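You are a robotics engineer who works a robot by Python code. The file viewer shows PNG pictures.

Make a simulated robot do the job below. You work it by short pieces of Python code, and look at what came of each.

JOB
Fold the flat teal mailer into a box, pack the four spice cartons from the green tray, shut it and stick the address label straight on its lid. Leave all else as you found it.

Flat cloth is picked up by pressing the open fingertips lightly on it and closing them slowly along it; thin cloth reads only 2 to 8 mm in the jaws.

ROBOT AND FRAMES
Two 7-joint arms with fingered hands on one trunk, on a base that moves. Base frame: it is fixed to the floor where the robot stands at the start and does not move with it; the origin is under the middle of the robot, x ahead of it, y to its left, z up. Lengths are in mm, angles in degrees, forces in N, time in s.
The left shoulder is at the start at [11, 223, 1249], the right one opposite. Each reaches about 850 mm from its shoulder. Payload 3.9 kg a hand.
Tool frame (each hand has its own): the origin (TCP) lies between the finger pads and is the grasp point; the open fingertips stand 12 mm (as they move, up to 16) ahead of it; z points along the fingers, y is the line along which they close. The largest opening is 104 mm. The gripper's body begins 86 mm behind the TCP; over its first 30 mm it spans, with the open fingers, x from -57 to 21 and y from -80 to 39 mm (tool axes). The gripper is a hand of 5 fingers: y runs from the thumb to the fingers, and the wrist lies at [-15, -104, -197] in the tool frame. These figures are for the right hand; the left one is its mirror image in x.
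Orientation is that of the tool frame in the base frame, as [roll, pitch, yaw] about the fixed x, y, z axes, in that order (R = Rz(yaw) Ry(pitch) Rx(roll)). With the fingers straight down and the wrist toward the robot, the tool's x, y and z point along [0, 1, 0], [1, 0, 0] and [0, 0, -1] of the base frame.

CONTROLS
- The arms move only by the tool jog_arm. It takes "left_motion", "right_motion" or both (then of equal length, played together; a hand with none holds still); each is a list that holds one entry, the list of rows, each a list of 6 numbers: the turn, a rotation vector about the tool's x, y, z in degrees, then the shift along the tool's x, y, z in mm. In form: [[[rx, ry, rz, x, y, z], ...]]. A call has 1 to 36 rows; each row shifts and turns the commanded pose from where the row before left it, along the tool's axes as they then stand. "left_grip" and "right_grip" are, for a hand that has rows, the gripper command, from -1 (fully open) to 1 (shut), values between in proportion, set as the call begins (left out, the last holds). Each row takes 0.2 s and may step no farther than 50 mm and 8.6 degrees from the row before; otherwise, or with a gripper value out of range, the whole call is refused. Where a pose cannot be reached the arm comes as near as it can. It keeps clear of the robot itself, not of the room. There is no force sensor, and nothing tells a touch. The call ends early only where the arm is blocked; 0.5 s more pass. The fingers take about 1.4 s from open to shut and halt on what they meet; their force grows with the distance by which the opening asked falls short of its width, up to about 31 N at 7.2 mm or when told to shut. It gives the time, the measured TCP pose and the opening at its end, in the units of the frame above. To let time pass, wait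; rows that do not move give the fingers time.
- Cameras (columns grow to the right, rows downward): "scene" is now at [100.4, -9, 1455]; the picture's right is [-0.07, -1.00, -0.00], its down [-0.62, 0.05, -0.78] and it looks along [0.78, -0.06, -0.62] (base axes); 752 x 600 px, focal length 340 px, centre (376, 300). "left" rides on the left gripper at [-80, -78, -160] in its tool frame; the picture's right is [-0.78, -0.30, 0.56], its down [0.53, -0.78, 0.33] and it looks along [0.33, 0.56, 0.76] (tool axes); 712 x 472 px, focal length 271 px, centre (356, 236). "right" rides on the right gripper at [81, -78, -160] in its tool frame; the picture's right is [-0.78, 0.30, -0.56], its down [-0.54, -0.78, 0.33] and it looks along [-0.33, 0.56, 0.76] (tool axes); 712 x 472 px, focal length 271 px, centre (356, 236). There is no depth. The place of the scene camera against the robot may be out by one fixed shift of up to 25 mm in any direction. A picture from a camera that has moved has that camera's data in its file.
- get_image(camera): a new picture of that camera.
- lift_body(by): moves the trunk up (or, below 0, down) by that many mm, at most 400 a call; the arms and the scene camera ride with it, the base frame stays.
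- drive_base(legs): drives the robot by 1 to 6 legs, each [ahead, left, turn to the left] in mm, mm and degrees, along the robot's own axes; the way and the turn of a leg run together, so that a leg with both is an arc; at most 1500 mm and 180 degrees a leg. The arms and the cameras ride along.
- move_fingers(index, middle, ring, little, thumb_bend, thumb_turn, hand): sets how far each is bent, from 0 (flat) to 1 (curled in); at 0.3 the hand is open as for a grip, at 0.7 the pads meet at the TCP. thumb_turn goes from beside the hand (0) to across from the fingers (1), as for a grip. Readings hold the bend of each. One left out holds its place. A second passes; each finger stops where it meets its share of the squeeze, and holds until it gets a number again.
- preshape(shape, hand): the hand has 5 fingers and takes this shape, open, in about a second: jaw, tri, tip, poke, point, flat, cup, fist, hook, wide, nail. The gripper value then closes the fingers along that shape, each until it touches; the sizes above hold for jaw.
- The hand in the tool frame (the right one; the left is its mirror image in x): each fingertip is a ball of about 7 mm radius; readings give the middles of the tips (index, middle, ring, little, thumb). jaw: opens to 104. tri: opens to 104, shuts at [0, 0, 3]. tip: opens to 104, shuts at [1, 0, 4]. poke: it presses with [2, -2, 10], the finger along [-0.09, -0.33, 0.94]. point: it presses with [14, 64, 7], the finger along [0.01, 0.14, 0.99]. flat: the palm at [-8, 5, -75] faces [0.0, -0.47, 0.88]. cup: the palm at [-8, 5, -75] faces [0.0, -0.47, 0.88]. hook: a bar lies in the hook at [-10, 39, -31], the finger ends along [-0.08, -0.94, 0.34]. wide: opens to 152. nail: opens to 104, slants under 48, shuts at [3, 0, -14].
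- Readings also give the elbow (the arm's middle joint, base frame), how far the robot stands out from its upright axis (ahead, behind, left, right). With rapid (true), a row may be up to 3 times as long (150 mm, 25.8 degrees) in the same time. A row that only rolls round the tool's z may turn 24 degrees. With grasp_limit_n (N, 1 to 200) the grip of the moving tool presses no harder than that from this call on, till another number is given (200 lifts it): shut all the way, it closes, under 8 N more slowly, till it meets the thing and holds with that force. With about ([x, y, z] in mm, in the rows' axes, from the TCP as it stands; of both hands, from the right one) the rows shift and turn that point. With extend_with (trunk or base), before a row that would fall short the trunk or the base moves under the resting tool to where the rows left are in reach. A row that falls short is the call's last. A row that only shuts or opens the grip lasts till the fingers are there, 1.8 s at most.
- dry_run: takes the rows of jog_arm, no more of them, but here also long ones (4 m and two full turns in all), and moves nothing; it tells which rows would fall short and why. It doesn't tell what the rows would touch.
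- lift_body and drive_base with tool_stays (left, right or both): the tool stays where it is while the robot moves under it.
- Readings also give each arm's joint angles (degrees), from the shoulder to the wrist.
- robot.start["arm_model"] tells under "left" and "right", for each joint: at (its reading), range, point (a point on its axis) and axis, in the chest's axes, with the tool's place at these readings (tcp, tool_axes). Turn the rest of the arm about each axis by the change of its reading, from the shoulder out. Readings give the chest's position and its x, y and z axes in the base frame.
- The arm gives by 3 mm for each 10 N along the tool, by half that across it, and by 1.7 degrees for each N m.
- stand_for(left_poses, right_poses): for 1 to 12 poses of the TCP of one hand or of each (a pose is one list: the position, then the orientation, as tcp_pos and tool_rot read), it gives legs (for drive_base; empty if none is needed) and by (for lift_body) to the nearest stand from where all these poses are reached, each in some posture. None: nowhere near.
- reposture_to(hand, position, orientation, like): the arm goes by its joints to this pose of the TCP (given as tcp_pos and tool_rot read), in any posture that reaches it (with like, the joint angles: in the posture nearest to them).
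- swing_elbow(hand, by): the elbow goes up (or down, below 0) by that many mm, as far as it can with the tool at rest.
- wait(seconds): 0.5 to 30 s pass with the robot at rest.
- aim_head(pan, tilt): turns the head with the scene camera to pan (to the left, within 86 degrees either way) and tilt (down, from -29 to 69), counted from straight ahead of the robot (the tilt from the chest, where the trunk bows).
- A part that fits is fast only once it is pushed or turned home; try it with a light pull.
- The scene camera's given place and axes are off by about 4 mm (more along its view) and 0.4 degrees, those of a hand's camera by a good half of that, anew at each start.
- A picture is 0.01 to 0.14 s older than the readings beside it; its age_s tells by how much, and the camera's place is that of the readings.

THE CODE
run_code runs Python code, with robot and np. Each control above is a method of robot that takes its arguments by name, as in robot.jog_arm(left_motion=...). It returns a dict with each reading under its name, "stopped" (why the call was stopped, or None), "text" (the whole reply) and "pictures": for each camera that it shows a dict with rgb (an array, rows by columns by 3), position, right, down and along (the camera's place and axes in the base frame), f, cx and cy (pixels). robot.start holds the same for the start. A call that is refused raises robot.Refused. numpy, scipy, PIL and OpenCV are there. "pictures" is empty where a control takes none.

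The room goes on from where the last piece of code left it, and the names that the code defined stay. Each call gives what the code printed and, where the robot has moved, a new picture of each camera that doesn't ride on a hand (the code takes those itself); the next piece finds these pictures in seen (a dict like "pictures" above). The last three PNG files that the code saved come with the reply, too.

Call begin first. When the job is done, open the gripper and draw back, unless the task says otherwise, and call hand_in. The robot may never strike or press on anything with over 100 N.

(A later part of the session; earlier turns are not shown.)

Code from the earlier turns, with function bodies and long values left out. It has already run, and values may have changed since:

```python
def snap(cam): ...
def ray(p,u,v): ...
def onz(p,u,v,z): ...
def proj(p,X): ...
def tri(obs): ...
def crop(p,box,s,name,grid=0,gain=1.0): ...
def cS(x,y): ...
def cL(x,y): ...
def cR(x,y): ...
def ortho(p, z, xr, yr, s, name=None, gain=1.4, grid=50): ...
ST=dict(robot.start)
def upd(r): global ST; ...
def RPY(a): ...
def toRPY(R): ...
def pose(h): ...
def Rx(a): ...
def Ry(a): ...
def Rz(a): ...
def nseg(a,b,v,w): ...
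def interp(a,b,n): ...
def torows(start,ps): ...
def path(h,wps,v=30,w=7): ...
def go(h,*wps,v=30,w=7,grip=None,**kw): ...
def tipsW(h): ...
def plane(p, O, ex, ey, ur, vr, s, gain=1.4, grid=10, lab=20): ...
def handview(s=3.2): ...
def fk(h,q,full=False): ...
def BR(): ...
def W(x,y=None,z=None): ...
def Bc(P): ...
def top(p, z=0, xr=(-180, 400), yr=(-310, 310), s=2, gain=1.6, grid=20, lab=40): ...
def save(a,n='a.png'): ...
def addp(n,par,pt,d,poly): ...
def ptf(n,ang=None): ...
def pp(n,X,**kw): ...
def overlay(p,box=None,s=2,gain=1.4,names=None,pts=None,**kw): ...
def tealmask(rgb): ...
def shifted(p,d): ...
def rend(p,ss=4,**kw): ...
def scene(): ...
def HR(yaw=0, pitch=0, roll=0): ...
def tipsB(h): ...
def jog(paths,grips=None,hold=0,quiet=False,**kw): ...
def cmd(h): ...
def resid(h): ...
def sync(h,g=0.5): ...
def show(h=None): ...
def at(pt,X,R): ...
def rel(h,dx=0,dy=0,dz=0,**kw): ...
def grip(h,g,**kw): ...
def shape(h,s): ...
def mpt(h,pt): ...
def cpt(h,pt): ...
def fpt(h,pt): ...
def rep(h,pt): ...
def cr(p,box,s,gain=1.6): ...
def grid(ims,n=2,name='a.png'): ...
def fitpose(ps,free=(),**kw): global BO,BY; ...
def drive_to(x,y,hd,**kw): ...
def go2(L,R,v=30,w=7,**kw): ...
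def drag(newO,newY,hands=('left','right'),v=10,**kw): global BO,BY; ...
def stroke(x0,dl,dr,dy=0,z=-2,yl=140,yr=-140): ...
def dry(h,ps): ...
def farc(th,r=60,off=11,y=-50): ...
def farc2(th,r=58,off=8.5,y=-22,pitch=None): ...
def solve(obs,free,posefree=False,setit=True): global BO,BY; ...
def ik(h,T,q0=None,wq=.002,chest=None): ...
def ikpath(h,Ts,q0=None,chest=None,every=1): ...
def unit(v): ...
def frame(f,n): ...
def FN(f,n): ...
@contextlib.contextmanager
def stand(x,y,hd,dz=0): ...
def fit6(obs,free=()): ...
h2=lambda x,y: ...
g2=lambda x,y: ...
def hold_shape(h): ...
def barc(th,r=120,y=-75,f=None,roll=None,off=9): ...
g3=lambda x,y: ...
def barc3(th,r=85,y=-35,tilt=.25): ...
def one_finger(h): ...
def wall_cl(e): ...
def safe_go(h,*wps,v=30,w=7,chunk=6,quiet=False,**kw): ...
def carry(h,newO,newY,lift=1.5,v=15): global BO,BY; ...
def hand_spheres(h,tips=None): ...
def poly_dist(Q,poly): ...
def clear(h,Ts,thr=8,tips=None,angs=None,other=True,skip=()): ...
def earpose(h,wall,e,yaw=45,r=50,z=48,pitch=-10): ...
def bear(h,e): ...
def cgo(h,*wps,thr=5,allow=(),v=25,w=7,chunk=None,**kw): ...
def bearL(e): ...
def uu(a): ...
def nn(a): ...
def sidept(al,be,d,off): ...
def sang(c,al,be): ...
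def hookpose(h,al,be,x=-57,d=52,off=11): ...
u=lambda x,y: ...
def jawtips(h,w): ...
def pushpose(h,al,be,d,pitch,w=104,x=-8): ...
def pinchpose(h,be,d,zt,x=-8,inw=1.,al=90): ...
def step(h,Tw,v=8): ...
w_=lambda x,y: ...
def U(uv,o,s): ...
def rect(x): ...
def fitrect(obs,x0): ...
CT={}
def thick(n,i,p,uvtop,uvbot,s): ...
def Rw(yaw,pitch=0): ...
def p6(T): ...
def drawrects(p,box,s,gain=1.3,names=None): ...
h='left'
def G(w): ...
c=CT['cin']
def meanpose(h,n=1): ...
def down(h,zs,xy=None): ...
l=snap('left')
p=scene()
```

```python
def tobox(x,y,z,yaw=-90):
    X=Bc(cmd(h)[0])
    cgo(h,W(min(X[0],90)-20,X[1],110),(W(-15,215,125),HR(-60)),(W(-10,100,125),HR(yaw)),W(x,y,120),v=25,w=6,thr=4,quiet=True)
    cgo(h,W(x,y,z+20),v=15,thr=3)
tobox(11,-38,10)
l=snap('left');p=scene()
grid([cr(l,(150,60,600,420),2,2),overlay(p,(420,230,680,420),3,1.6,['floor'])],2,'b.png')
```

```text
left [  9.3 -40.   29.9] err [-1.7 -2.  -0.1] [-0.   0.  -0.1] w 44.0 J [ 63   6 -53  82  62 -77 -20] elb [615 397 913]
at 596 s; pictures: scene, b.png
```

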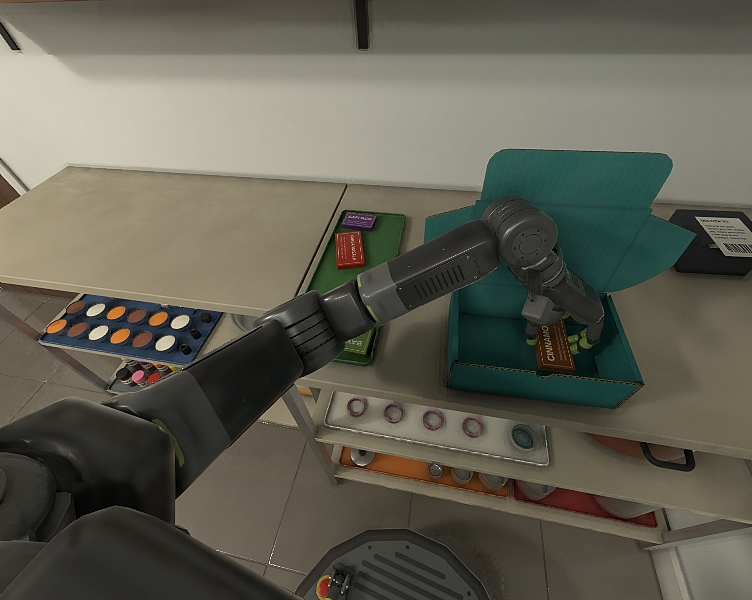

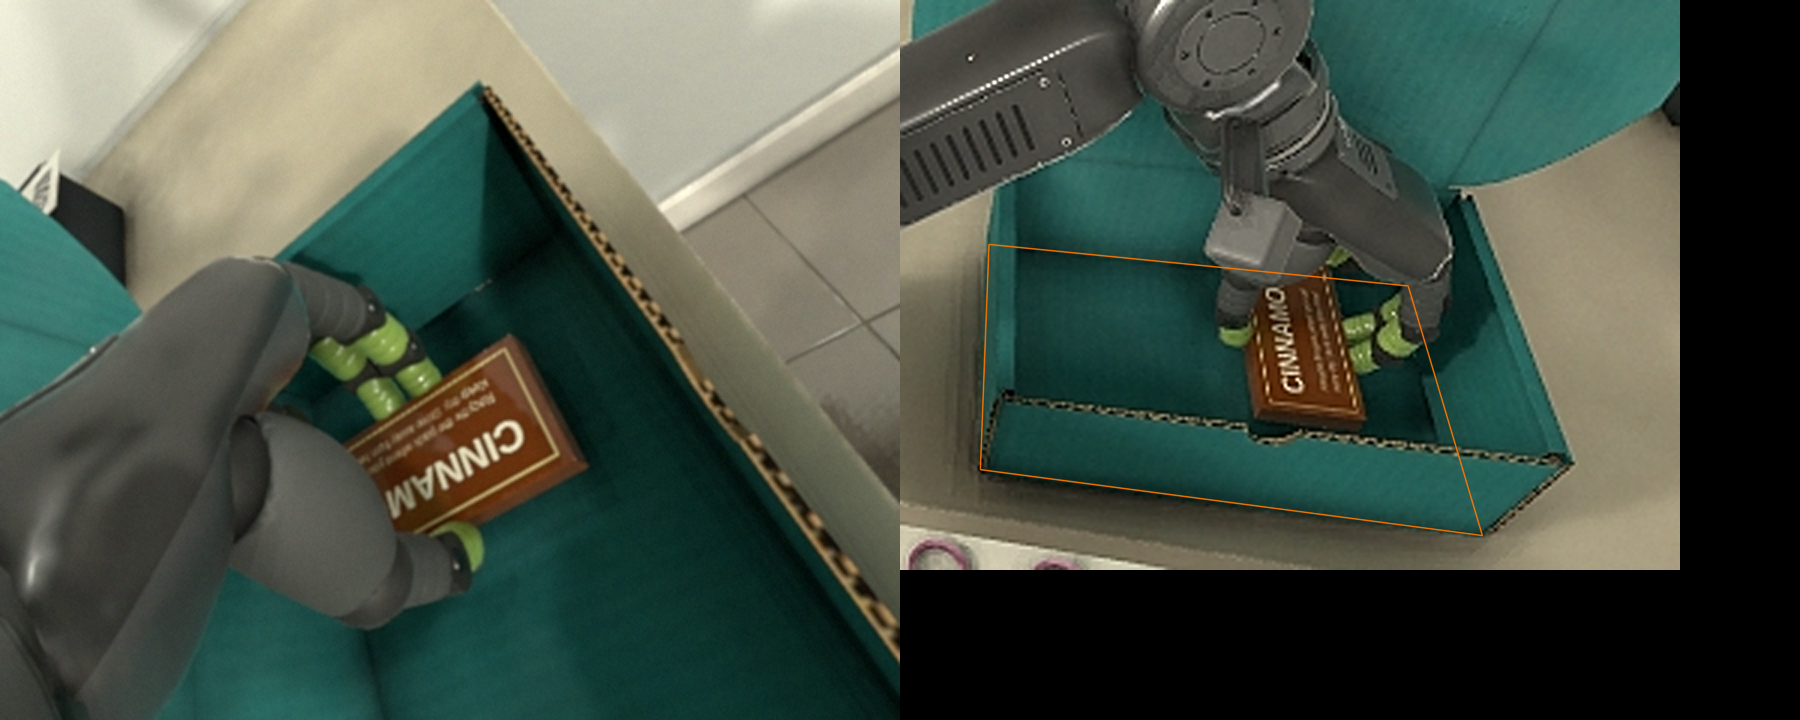

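```python
go(h,W(14,-32,25),W(14,-32,9.5),v=6)
grip(h,G(58));upd(robot.wait(seconds=.5));print(ST['left_grip_width'])
cgo(h,W(14,-30,40),W(5,-20,120),v=15,thr=2)
l=snap('left')
def frombox(T):
    cgo(h,W(-10,100,125),(W(-15,215,125),HR(-70)),T,v=25,w=6,thr=4,quiet=True)
c=CT['mas'];Pm=np.r_[c[:2],0]+Rz(c[3])@[-6,0,0]
frombox((np.r_[800,Pm[1],880],Rw(c[3]-90)))
go(h,np.r_[Pm[:2],850],np.r_[Pm[:2],818],v=20,grip=G(69));upd(robot.wait(seconds=.5))
print(ST['left_grip_width'],tipsW(h)[[0,1,4]])
l2=snap('left');p=scene()
grid([cr(l,(150,60,600,420),1.5,2),drawrects(l2,(200,120,560,400),2,names=['mas']),drawrects(p,(290,180,450,330),4,names=['mas'])],2,'b.png')
```

```text
left [ 13.1 -35.3  10.6] err [-0.9 -3.3  1.1] [-0.   0.  -0.1] w 44.0 J [ 61   6 -53  81  61 -75 -22] elb [610 402 903]
left [ 13.  -35.2  10.4] err [-1.  -3.2  0.9] [-0.   0.  -0.1] w 59.2 J [ 61   6 -53  81  61 -75 -22] elb [609 406 904]
58.4
left [  4.5 -22.8 120.4] err [-0.5 -2.8  0.4] [-0.  -0.1 -0.1] w 58.5 J [ 70   6 -48  88  66 -87 -14] elb [636 394 952]
left [217.  335.4  32.6] err [ 1.6 -1.1 -0.4] [-0.3  0.1 -0. ] w 68.0 J [ 66  35 -30  55  77 -85 -58] elb [633 561 957]
68.0 [[923.2 332.  813.9]
 [938.7 334.7 813.8]
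 [916.6 415.  814.8]]
at 608 s; pictures: scene, b.png
```

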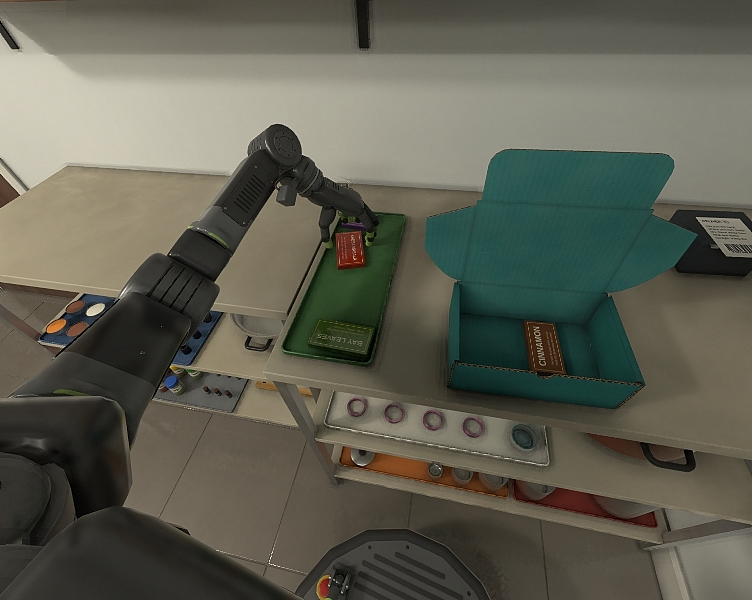

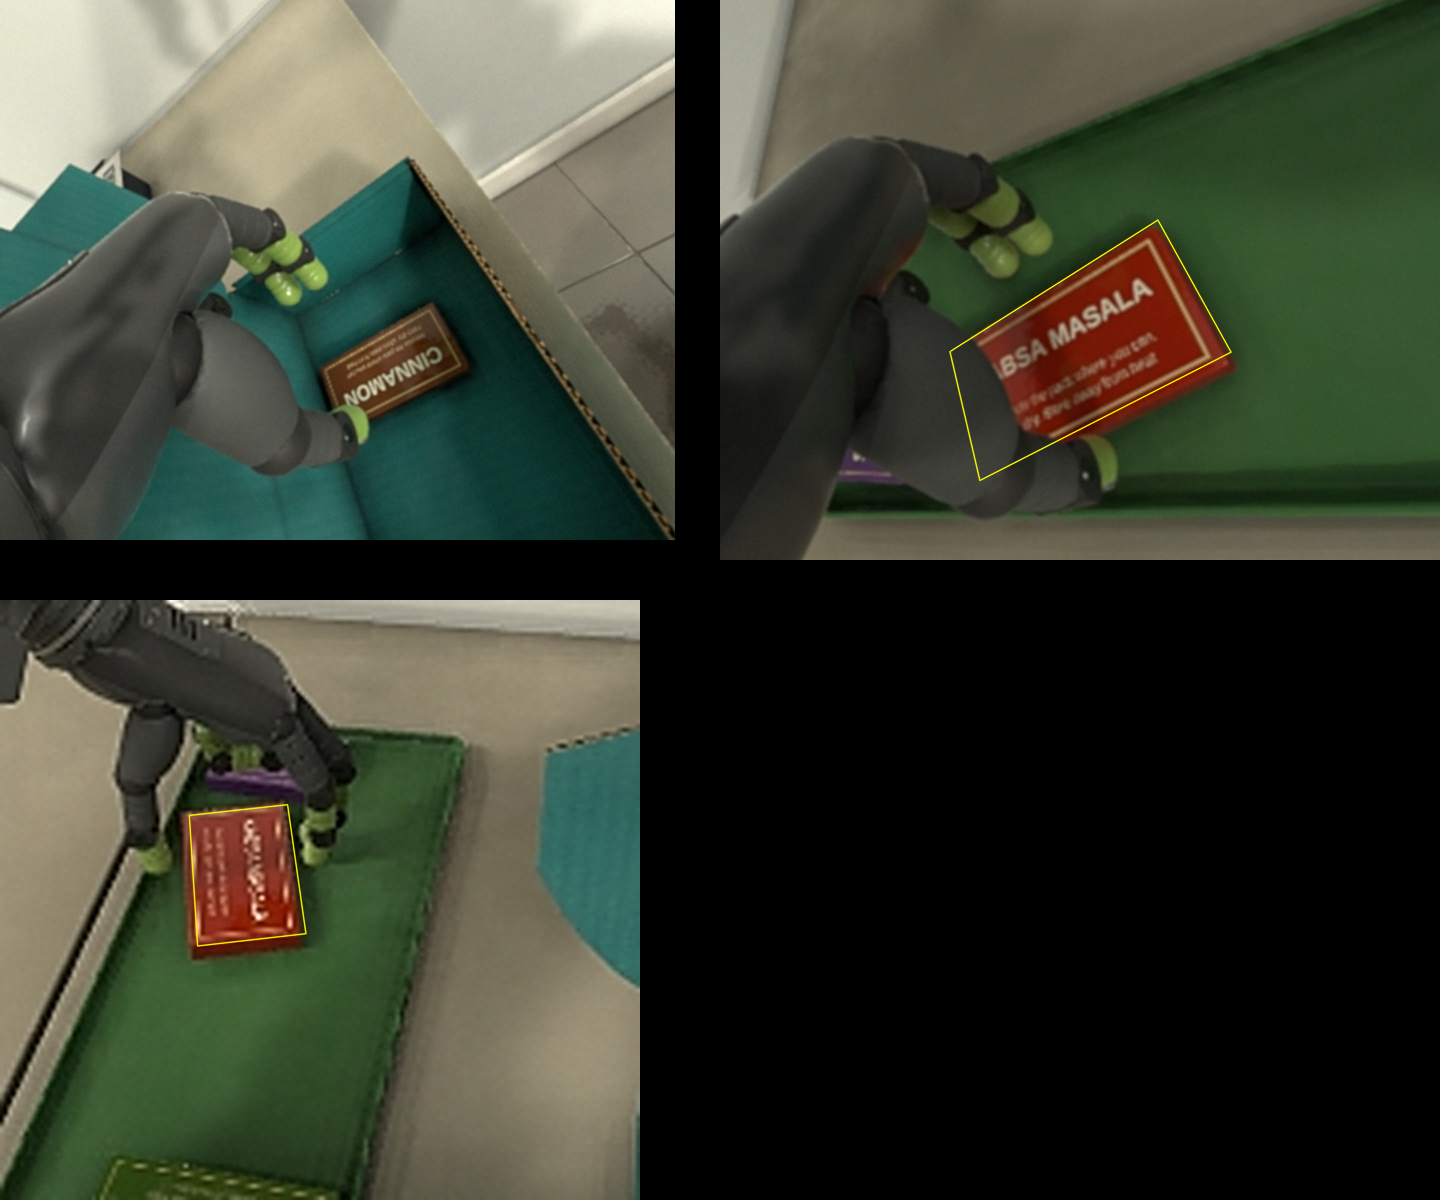

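```python
down(h,[806,799,795])
l0=snap('left')
grip(h,1,grasp_limit_n=10);upd(robot.wait(seconds=.5));print(ST['left_grip_width'],ST['left_fingertips'])
rel(h,0,0,30,v=8)
l=snap('left');p=scene()
grid([cr(l0,(200,120,560,400),2),cr(l,(200,120,560,400),2),cr(p,(290,180,450,330),4)],2,'b.png')
```

```text
806 [922.2 376.5 805.9] 68.0 [ -8.3  40.8   3.9   7.4  41.1   4.    0.8 -41.9   2.6]
799 [922.8 375.7 798.9] 68.0 [ -8.3  40.8   3.9   7.4  41.1   4.    0.8 -41.9   2.6]
795 [924.7 375.2 795.9] 67.9 [ -8.3  40.8   3.9   7.4  41.1   4.    0.8 -41.9   2.6]
left [217.6 337.5  11. ] err [2.2 0.9 1. ] [-0.2  0.   0.1] w 56.8 J [ 64  34 -30  53  77 -83 -61] elb [623 560 949]
54.9 [[-8.8, 32.9, 3.5], [8.9, 33.2, 4.5], [25.1, -6.8, -56.1], [35.4, -8.2, -62.1], [0.1, -36.8, 2.3]]
left [217.  335.5  40.1] err [ 1.6 -1.   0.1] [-0.3  0.  -0. ] w 52.0 J [ 66  35 -30  55  77 -85 -58] elb [634 561 959]
at 613 s; pictures: scene, b.png
```

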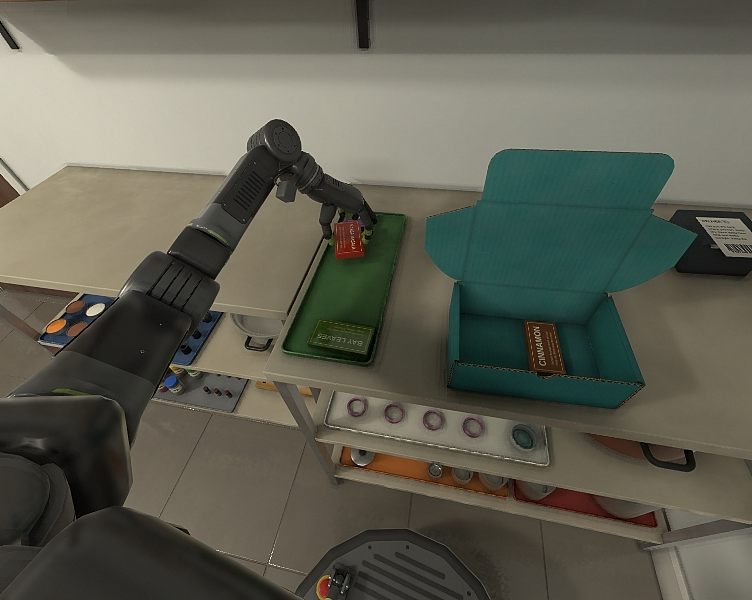

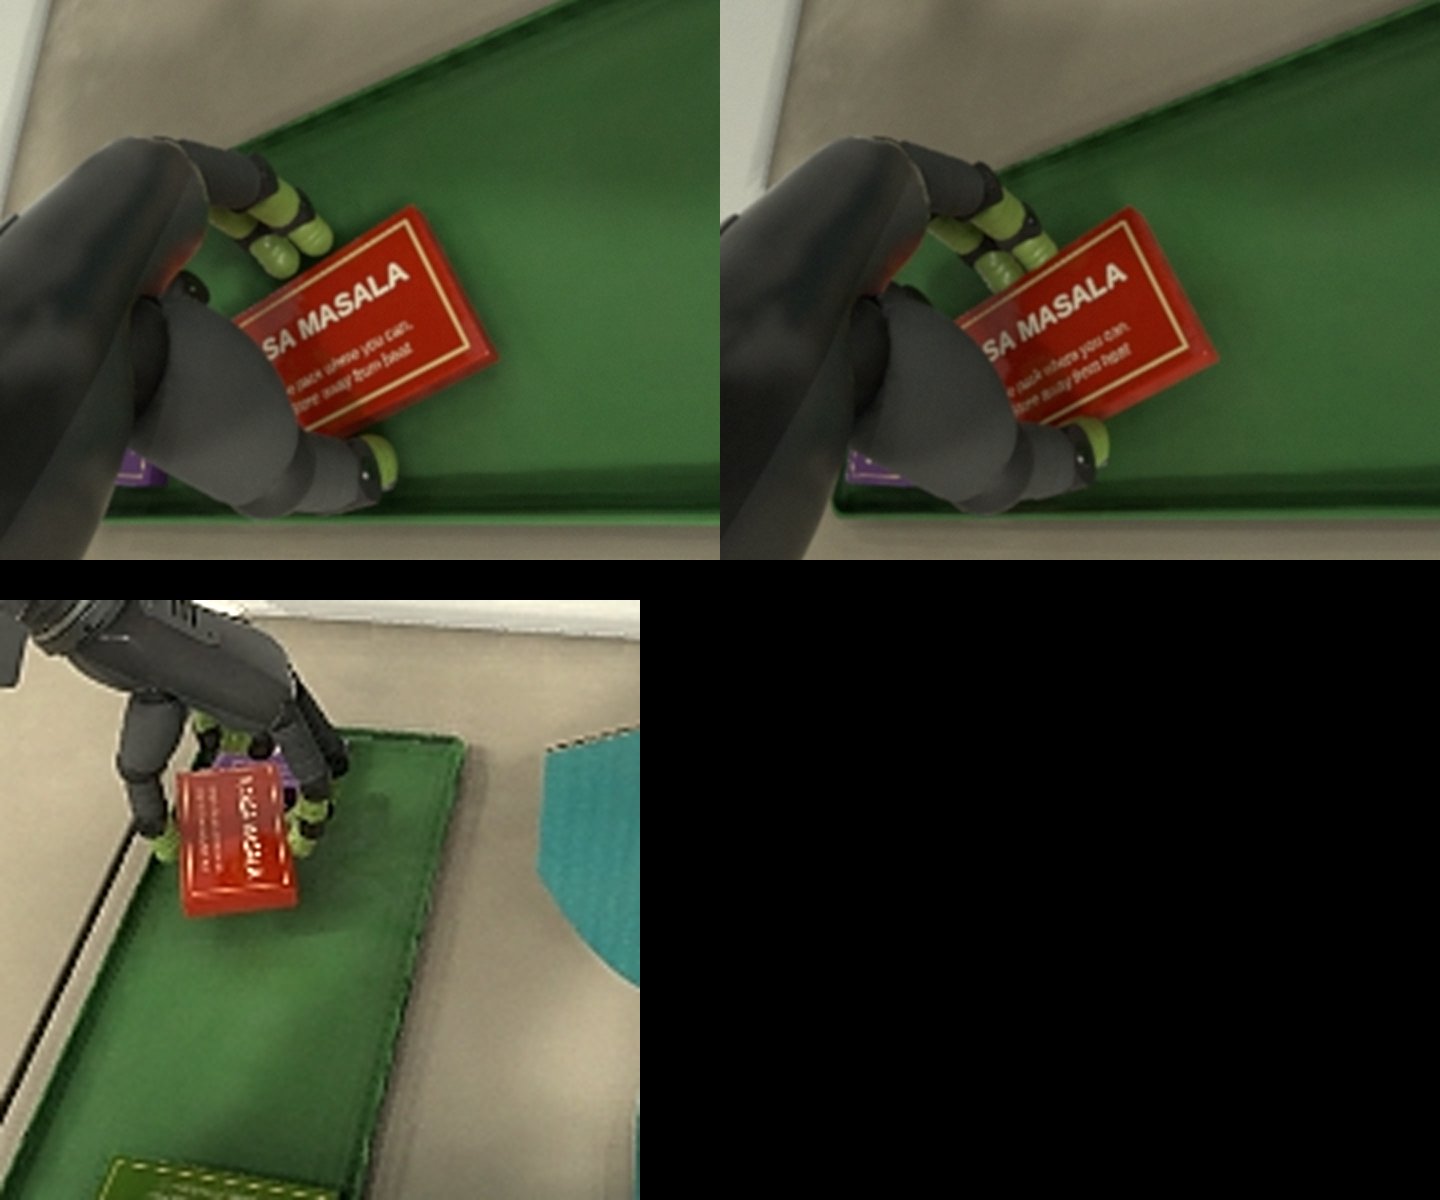

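```python
go(h,np.array([860,376,860.]),v=20,quiet=True)
tobox(9,50,10)
l=snap('left');p=scene()
grid([cr(l,(150,60,600,420),1.5,2),overlay(p,(420,230,680,420),3,1.6,['floor'])],2,'b.png')
```

```text
Traceback (most recent call last):
  File "code128", line 2, in <module>
    tobox(9,50,10)
    ~~~~~^^^^^^^^^
  File "code125", line 4, in tobox
    cgo(h,W(x,y,z+20),v=15,thr=3)
    ~~~^^^^^^^^^^^^^^^^^^^^^^^^^^
  File "code79", line 10, in cgo
    if bad: raise RuntimeError('not clear: '+t)
            ^^^^^^^^^^^^^^^^^^^^^^^^^^^^^^^^^^^
RuntimeError: not clear: left 8 poses: thumb-Pl 1@7, thumb-Il 1@7
at 618 s; pictures: scene
```

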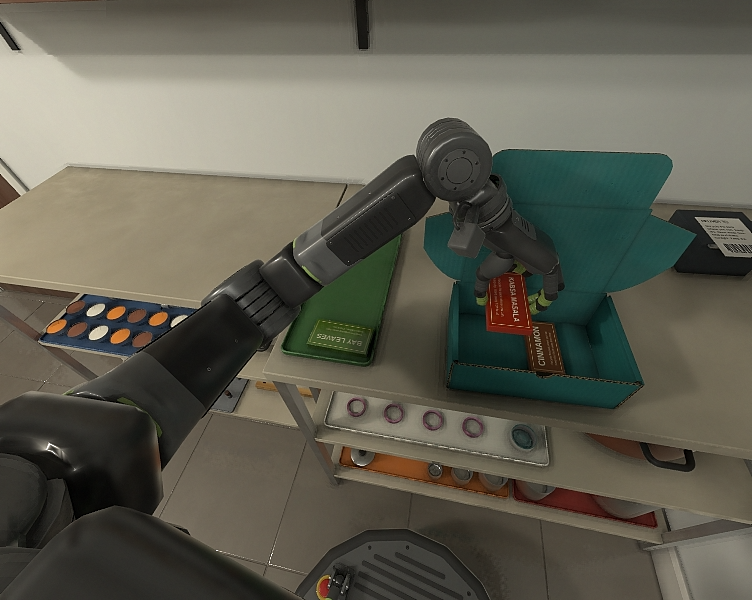

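```python
cgo(h,W(9,45,110),W(9,45,25),v=15,thr=3)
l=snap('left');p=scene()
grid([cr(l,(150,60,600,420),1.5,2),overlay(p,(420,230,680,420),3,1.6,['floor'])],2,'b.png')
```

```text
left [12.1 44.6 23.3] err [ 3.1 -0.4 -1.7] [-0.  -0.1 -0.2] w 52.1 J [ 58  18 -50  94  66 -79 -22] elb [613 470 897]
at 620 s; pictures: scene, b.png
```

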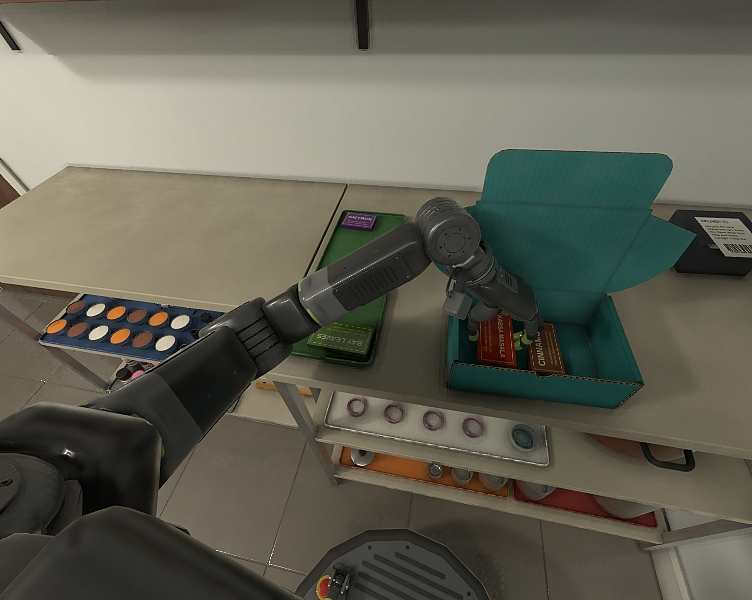

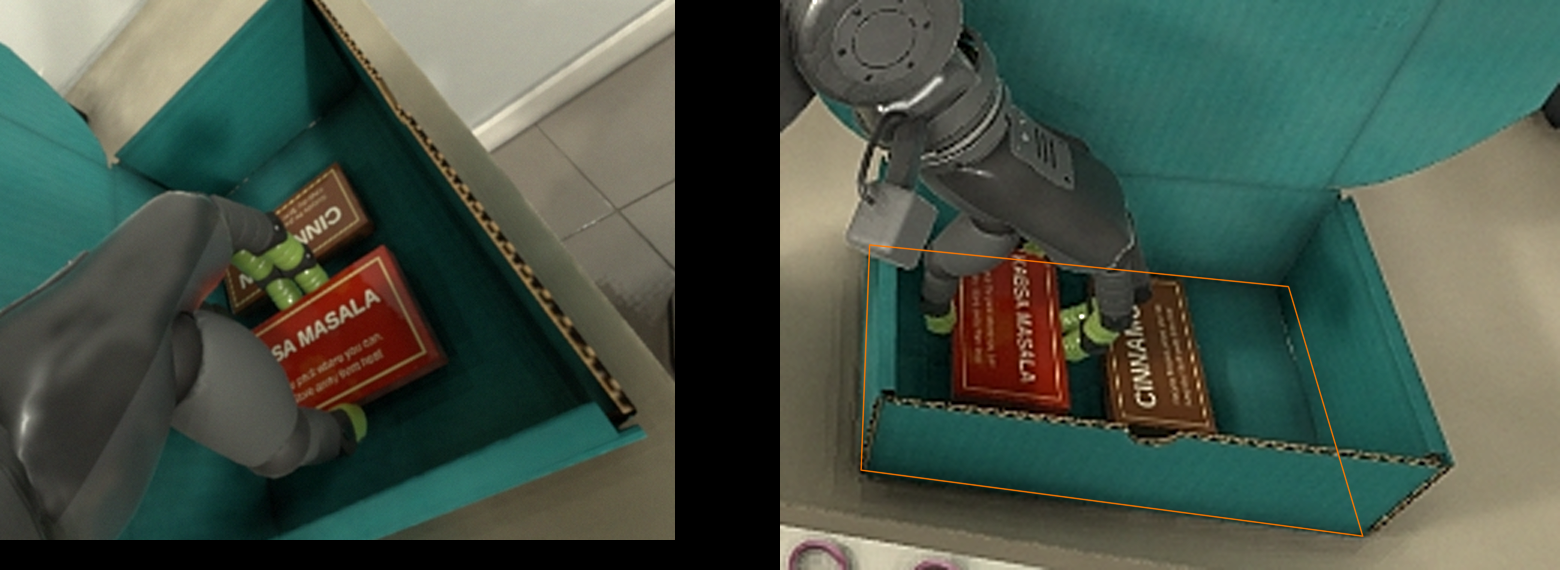

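```python
go(h,W(8,45,10.5),v=6)
grip(h,G(63));upd(robot.wait(seconds=.5));print(ST['left_grip_width'])
go(h,W(8,44,40),W(0,40,120),v=15)
l=snap('left')
c=CT['bay']
frombox((np.r_[c[:2],870],Rw(c[3]-20)))
go(h,(np.r_[c[:2],825],Rw(c[3])),v=20,grip=G(14));upd(robot.wait(seconds=.5))
down(h,[812,808,806,804])
l2=snap('left');p=scene()
grid([cr(l,(150,60,600,420),1.5,2),drawrects(l2,(200,120,560,400),2,names=['bay']),drawrects(p,(270,230,450,380),4,names=['bay'])],2,'b.png')
```

```text
left [ 8.9 42.5  9.8] err [ 0.9 -2.5 -0.7] [-0.1 -0.1 -0.2] w 52.1 J [ 57  18 -50  94  65 -78 -23] elb [606 473 892]
left [ 8.5 42.6  9.7] err [ 0.5 -2.4 -0.8] [-0.1  0.  -0.2] w 64.7 J [ 57  18 -50  94  65 -78 -23] elb [606 473 892]
54.7
left [  0.6  38.3 120.2] err [ 0.6 -1.7  0.2] [ 0.  -0.  -0.2] w 55.8 J [ 67  16 -46  98  71 -88 -14] elb [638 452 939]
left [ -9.5 302.1  36.3] err [ 2.3 -1.7 -3.7] [0.1 0.2 0.1] w 51.5 J [ 32  50 -30 137  31 -99  56] elb [523 664 892]
812 [695.5 363.4 810.7] 51.5 [ -7.8  31.5   3.9   8.3  32.2   4.2  -1.5 -36.4   3.1]
808 [693.6 363.8 808.4] 51.5 [ -7.8  31.5   3.9   8.3  32.2   4.2  -1.5 -36.4   3.1]
806 [693.8 363.9 808. ] 51.5 [ -7.8  31.5   3.9   8.3  32.2   4.2  -1.5 -36.4   3.1]
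804 [694.  363.5 806.7] 51.6 [ -8.9  31.1   4.7   7.8  31.6   3.9  -0.1 -35.6   2.9]
at 632 s; pictures: scene, b.png
```

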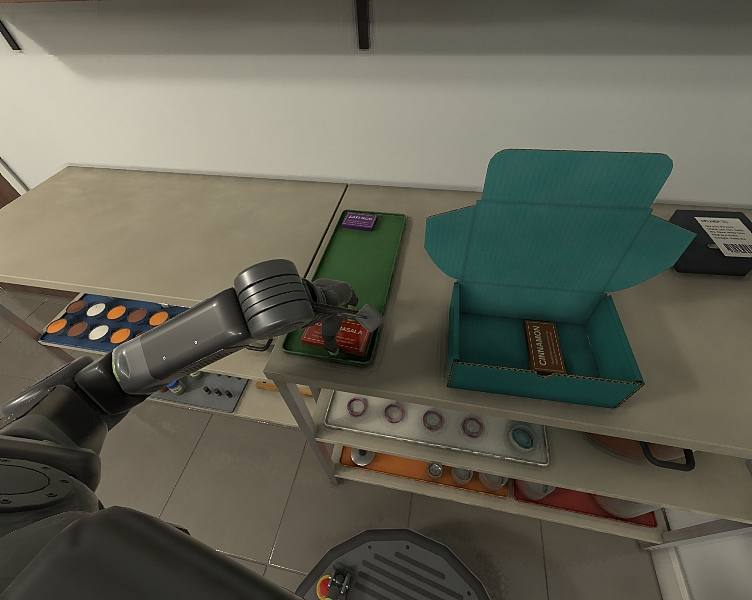

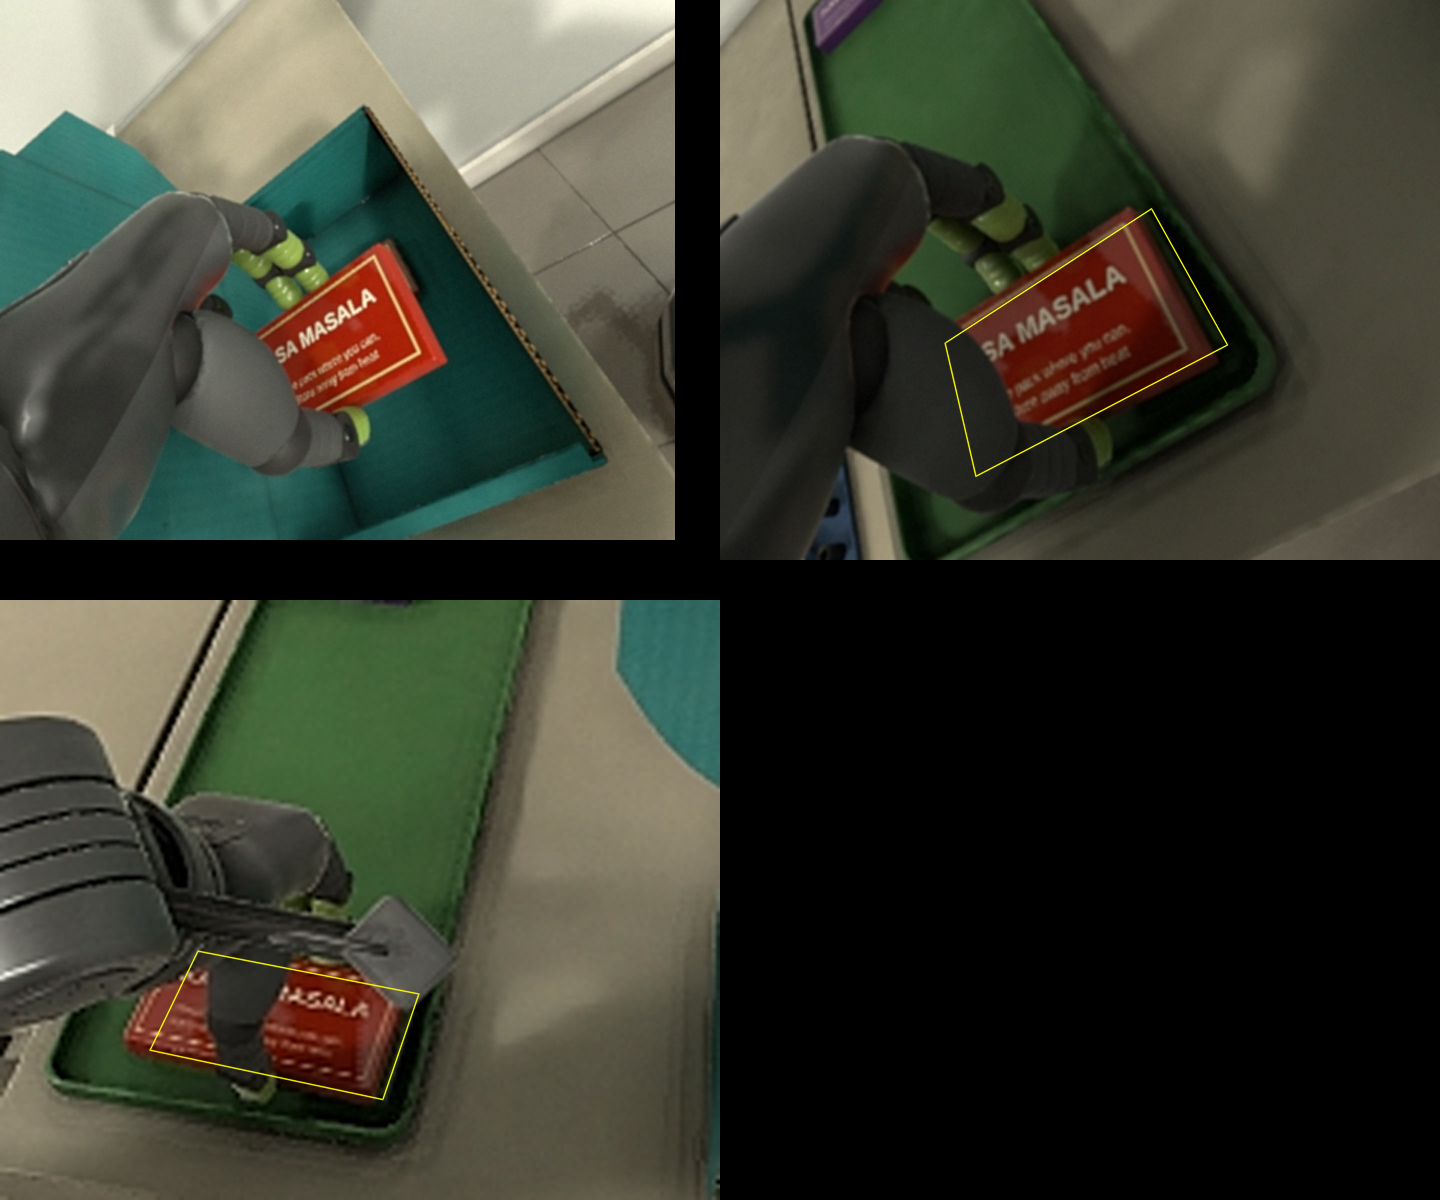

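```python
rel(h,0,0,30,v=8,grip=1,grasp_limit_n=10)
tobox(8,44,10)
go(h,W(8,44,10.5),v=6)
def release(w):
    grip(h,G(w),quiet=True);upd(robot.wait(seconds=1));print('open',ST['left_grip_width'],np.array(ST['left_fingertips'])[[0,1,4],1])
release(72)
l=snap('left');p=scene()
grid([cr(l,(150,60,600,420),1.5,2),overlay(p,(420,230,680,420),3,1.6,['floor'])],2,'b.png')
```

```text
left [-10.4 303.6  46.1] err [ 1.4 -0.1 -2.9] [ 0.3  0.1 -0.1] w 51.7 J [  33   49  -29  138   32 -100   56] elb [528 661 894]
left [ 8.8 42.3 26.8] err [ 0.8 -1.7 -3.2] [ 0.  -0.1  0. ] w 51.6 J [ 60  20 -53  95  68 -77 -20] elb [621 477 911]
left [ 8.7 40.8  7.6] err [ 0.7 -3.2 -2.9] [-0.1 -0.2  0.1] w 52.0 J [ 59  20 -54  94  67 -75 -21] elb [614 477 903]
open 67.5 [ 40.5  40.9 -38.8]
at 643 s; pictures: scene, b.png
```

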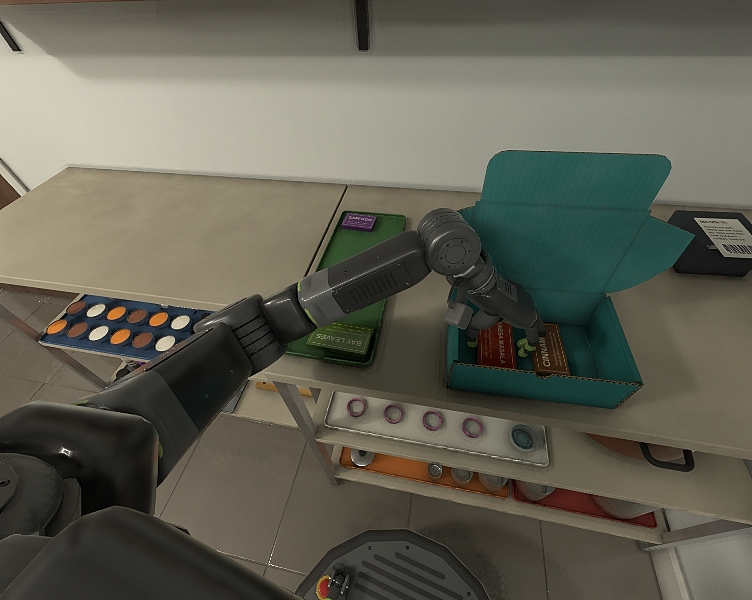

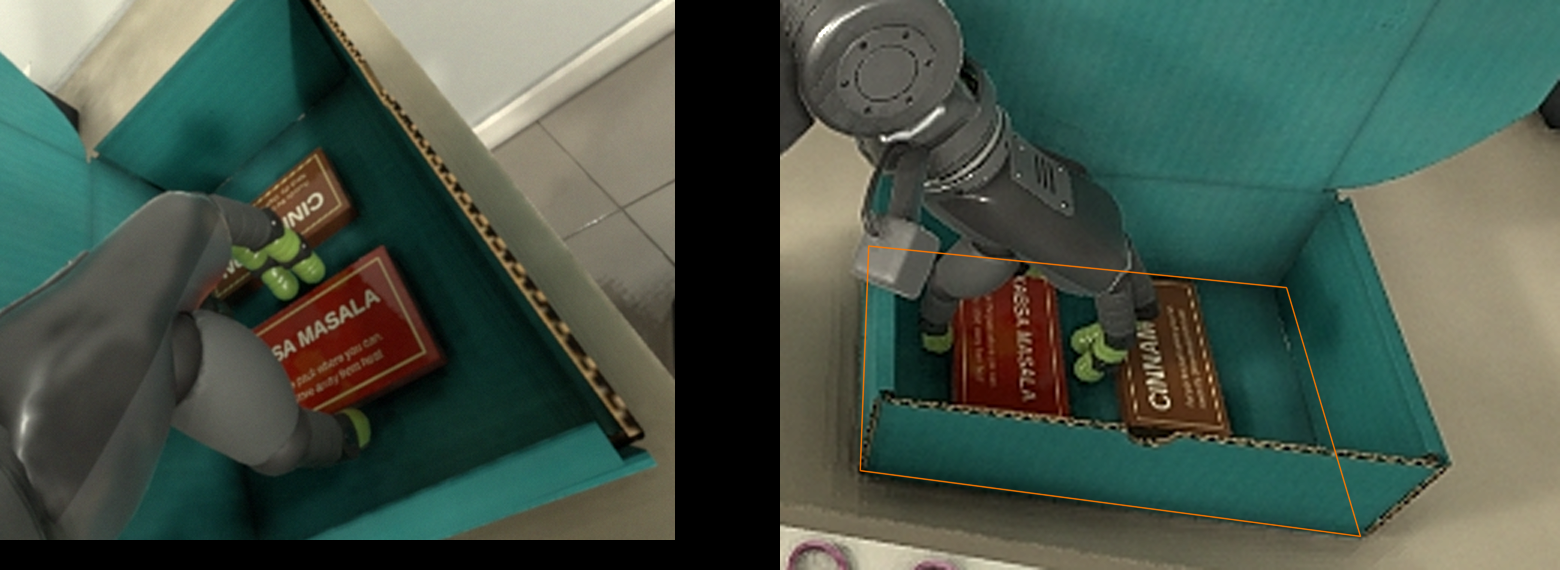

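```python
go(h,W(8,46,13),W(8,46,40),W(0,40,120),v=10)
l=snap('left');p=scene()
grid([cr(l,(150,60,600,420),1.5,2),overlay(p,(420,230,680,420),3,1.6,['floor'])],2,'b.png')
```

```text
left [  2.6  37.4 116.8] err [ 2.6 -2.6 -3.2] [-0.1 -0.1  0. ] w 74.3 J [ 69  18 -50  97  73 -85 -13] elb [642 458 954]
at 647 s; pictures: scene, b.png
```

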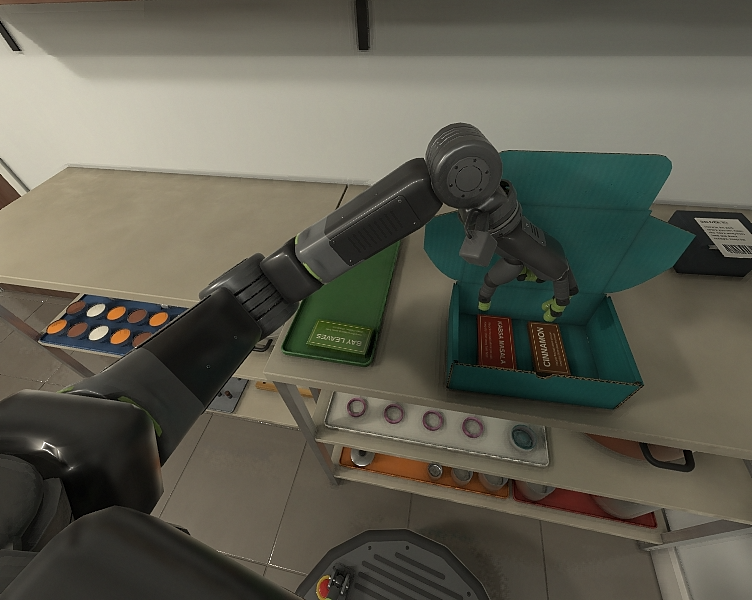

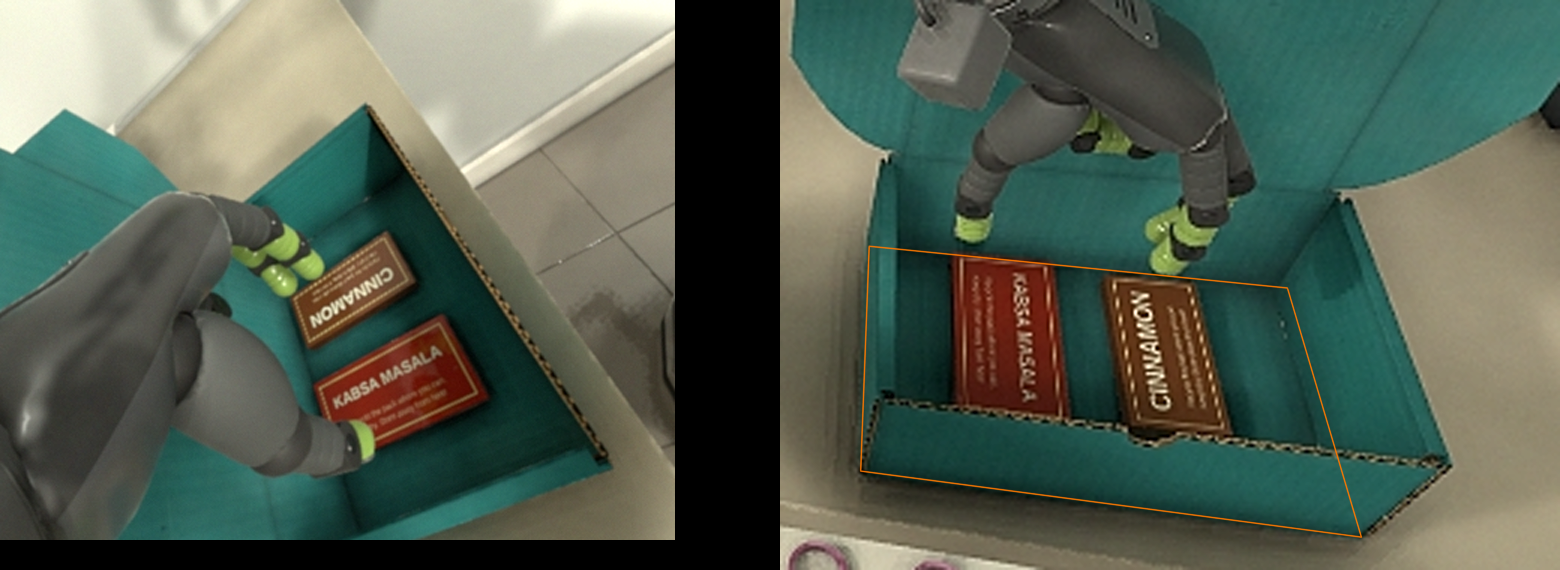

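```python
c=CT['bay']
frombox((np.r_[c[:2],870],Rw(c[3]-20)))
go(h,(np.r_[c[:2],830],Rw(c[3])),v=20,grip=G(16));upd(robot.wait(seconds=1));print(ST['left_grip_width'])
down(h,[815,810,807,805])
P=cmd(h)[0]
go(h,P+Rz(-8)@[32,8,0],v=5)
rel(h,0,0,30,v=10,grip=G(76))
l2=snap('left');p=scene()
CT['bay'][:3]+=Rz(-8)@[30,8,0]
grid([drawrects(l2,(200,120,560,400),2,names=['bay']),drawrects(p,(270,230,450,380),4,names=['bay'])],2,'b.png')
```

```text
left [ -9.2 301.3  44. ] err [ 2.6 -2.4 -1. ] [-0.  -0.3  0.3] w 22.5 J [ 39  54 -37 138  34 -96  62] elb [535 675 923]
15.9
815 [694.2 362.2 813. ] 16.0 [ -9.1  15.    4.8   8.9  15.2   3.6   0.3 -16.6   3.1]
810 [695.2 362.8 809.3] 16.0 [ -9.1  15.    4.8   8.9  15.2   3.6   0.3 -16.6   3.1]
807 [695.8 362.1 808.3] 16.3 [ -9.1  15.    4.8   8.9  15.2   3.6   0.3 -16.6   3.1]
805 [693.7 361.6 807.2] 18.9 [ -8.8  14.6   3.2   8.9  15.2   3.6  -0.3 -14.6   2.2]
left [ 19.7 308.9  22. ] err [-0.8 -1.5  2. ] [-0.3  0.   0.1] w 15.9 J [ 37  55 -37 131  33 -89  59] elb [532 677 919]
left [ 21.1 309.5  50. ] err [ 0.6 -0.9  0. ] [-0.  -0.2  0.2] w 78.5 J [ 41  54 -35 132  36 -94  58] elb [540 675 928]
at 658 s; pictures: scene, b.png
```

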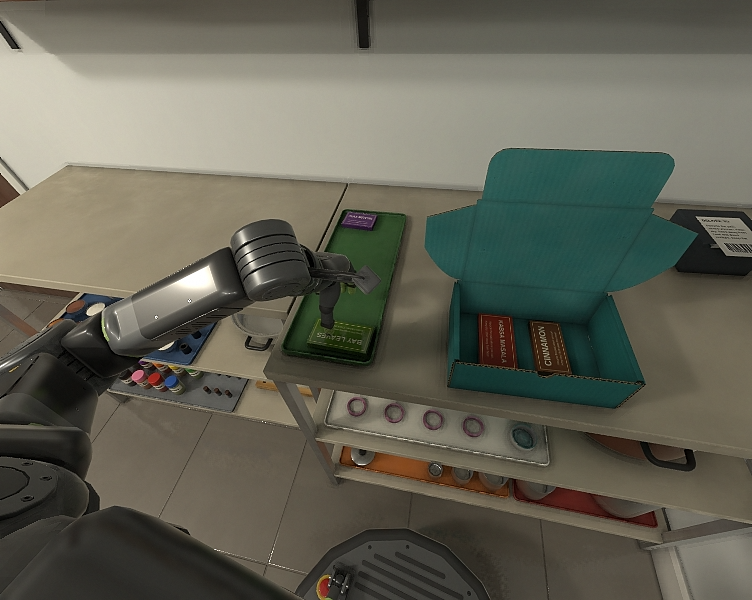

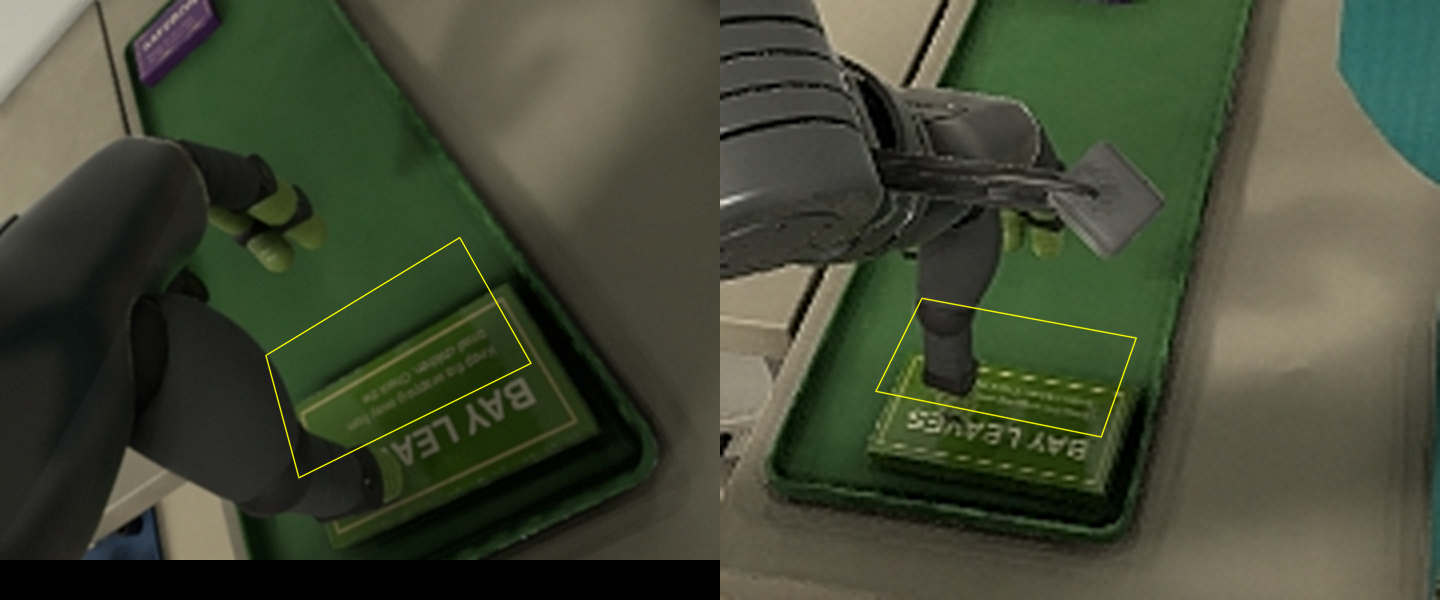

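```python
CT['bay'][:3]-=Rz(-8)@[30,8,0]
c=CT['bay'];f=Rz(c[3])@[1,0,0]
upd(robot.wait(seconds=.5));th=-ST['left_fingertips'][4][1];print(th)
Pb=np.r_[c[:2],0]+f*(th-27.8-8.5-1.5)
go(h,Pb+[0,0,825],Pb+[0,0,812],v=10)
l1=snap('left');print(tipsW(h)[4],(tipsW(h)[4]-c[:3])@f)
grid([drawrects(l1,(280,200,540,420),4,2.2,names=['bay'])],1,'b.png')
```

```text
46.1
left [ -1.4 300.5  26. ] err [ 2.2 -2.5 -1. ] [-0.  -0.2  0.2] w 78.2 J [ 36  54 -38 136  31 -93  61] elb [533 677 919]
[657.7 369.  808.2] -35.38879245197458
at 660 s; pictures: scene, b.png
```

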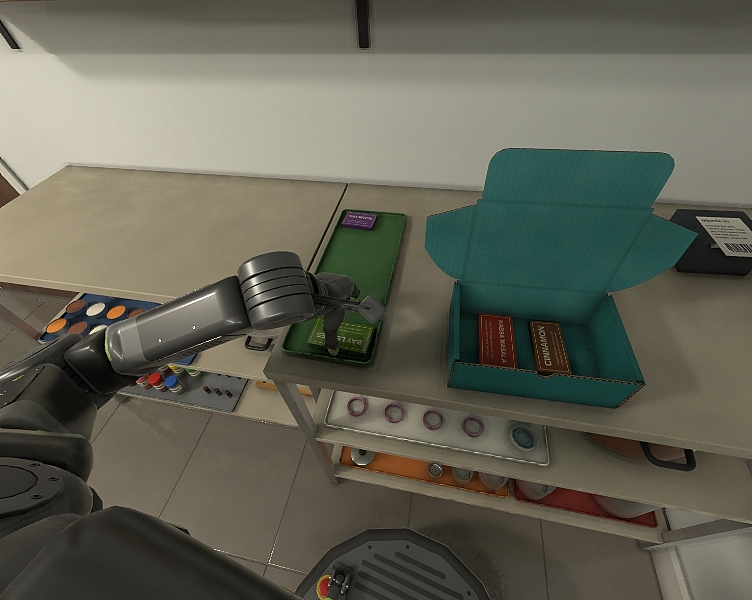

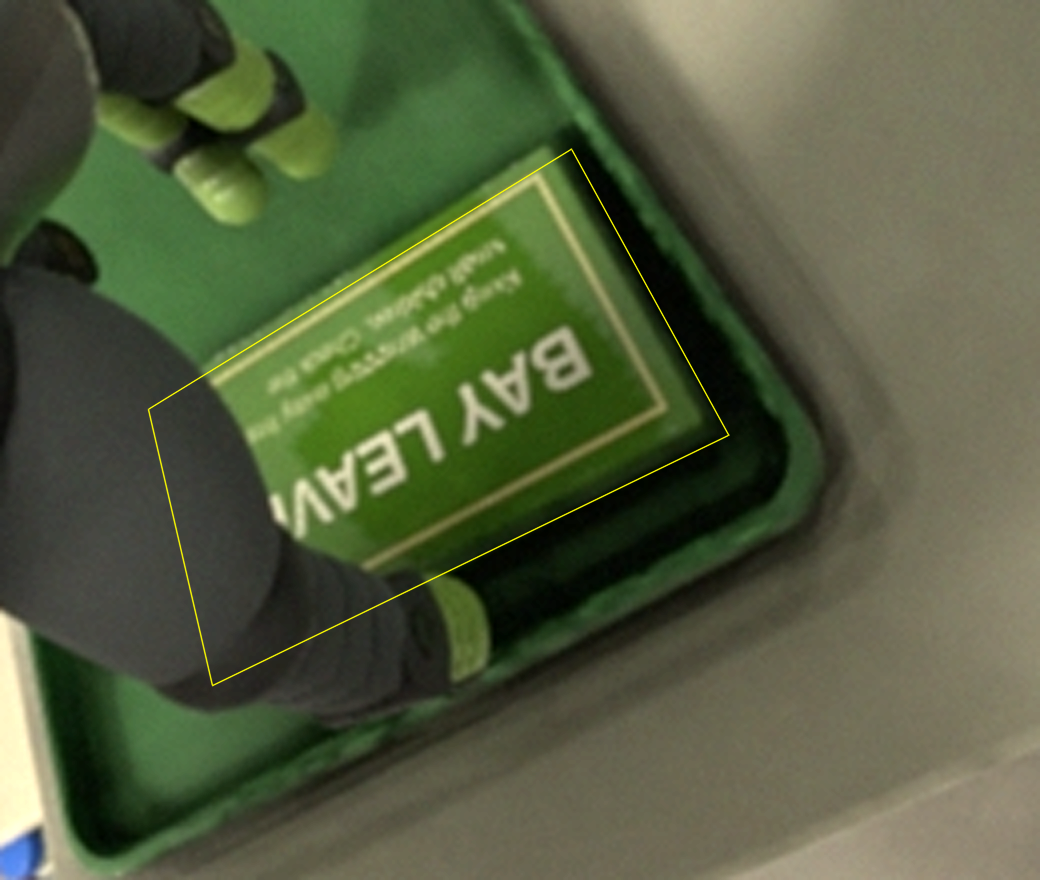

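```python
lft=Rz(c[3])@[0,1,0]
Pb2=Pb+f*1.5+lft*4
go(h,Pb2+[0,0,805],Pb2+[0,0,799.5],v=4)
go(h,Pb2+f*10+[0,0,798.5],Pb2+f*8+[0,0,795],v=4)
l0=snap('left')
grip(h,1,grasp_limit_n=10);upd(robot.wait(seconds=.7));print(ST['left_grip_width'],ST['left_fingertips'])
rel(h,0,0,30,v=8)
l=snap('left');p=scene()
grid([cr(l0,(200,120,560,400),2,2),cr(l,(200,120,560,400),2,2),cr(p,(270,230,450,380),4)],2,'b.png')
```

```text
left [  0.3 306.4  19.3] err [ 2.  -0.4  4.8] [-0.2 -0.1  0.2] w 77.5 J [ 35  55 -38 135  31 -91  61] elb [524 682 916]
left [  6.6 302.3  17.5] err [ 0.3 -3.6  7.5] [-0.1  1.   0. ] w 77.1 J [ 37  54 -39 132  32 -90  60] elb [533 675 918]
left [  9.3 302.9  16.9] err [ 3.  -3.   6.9] [-0.1  0.6  0.3] w 52.1 J [ 37  54 -39 132  32 -90  60] elb [533 675 918]
52.6 [[-8.3, 14.5, 4.8], [9.2, 14.1, 3.3], [24.6, -5.4, -60.9], [35.4, -6.6, -67.4], [0.1, -51.6, 3.1]]
left [  7.1 304.3  39.5] err [ 0.8 -1.7 -0.5] [ 0.1 -0.2  0.2] w 39.3 J [ 39  55 -37 134  34 -93  60] elb [536 675 920]
at 667 s; pictures: scene, b.png
```

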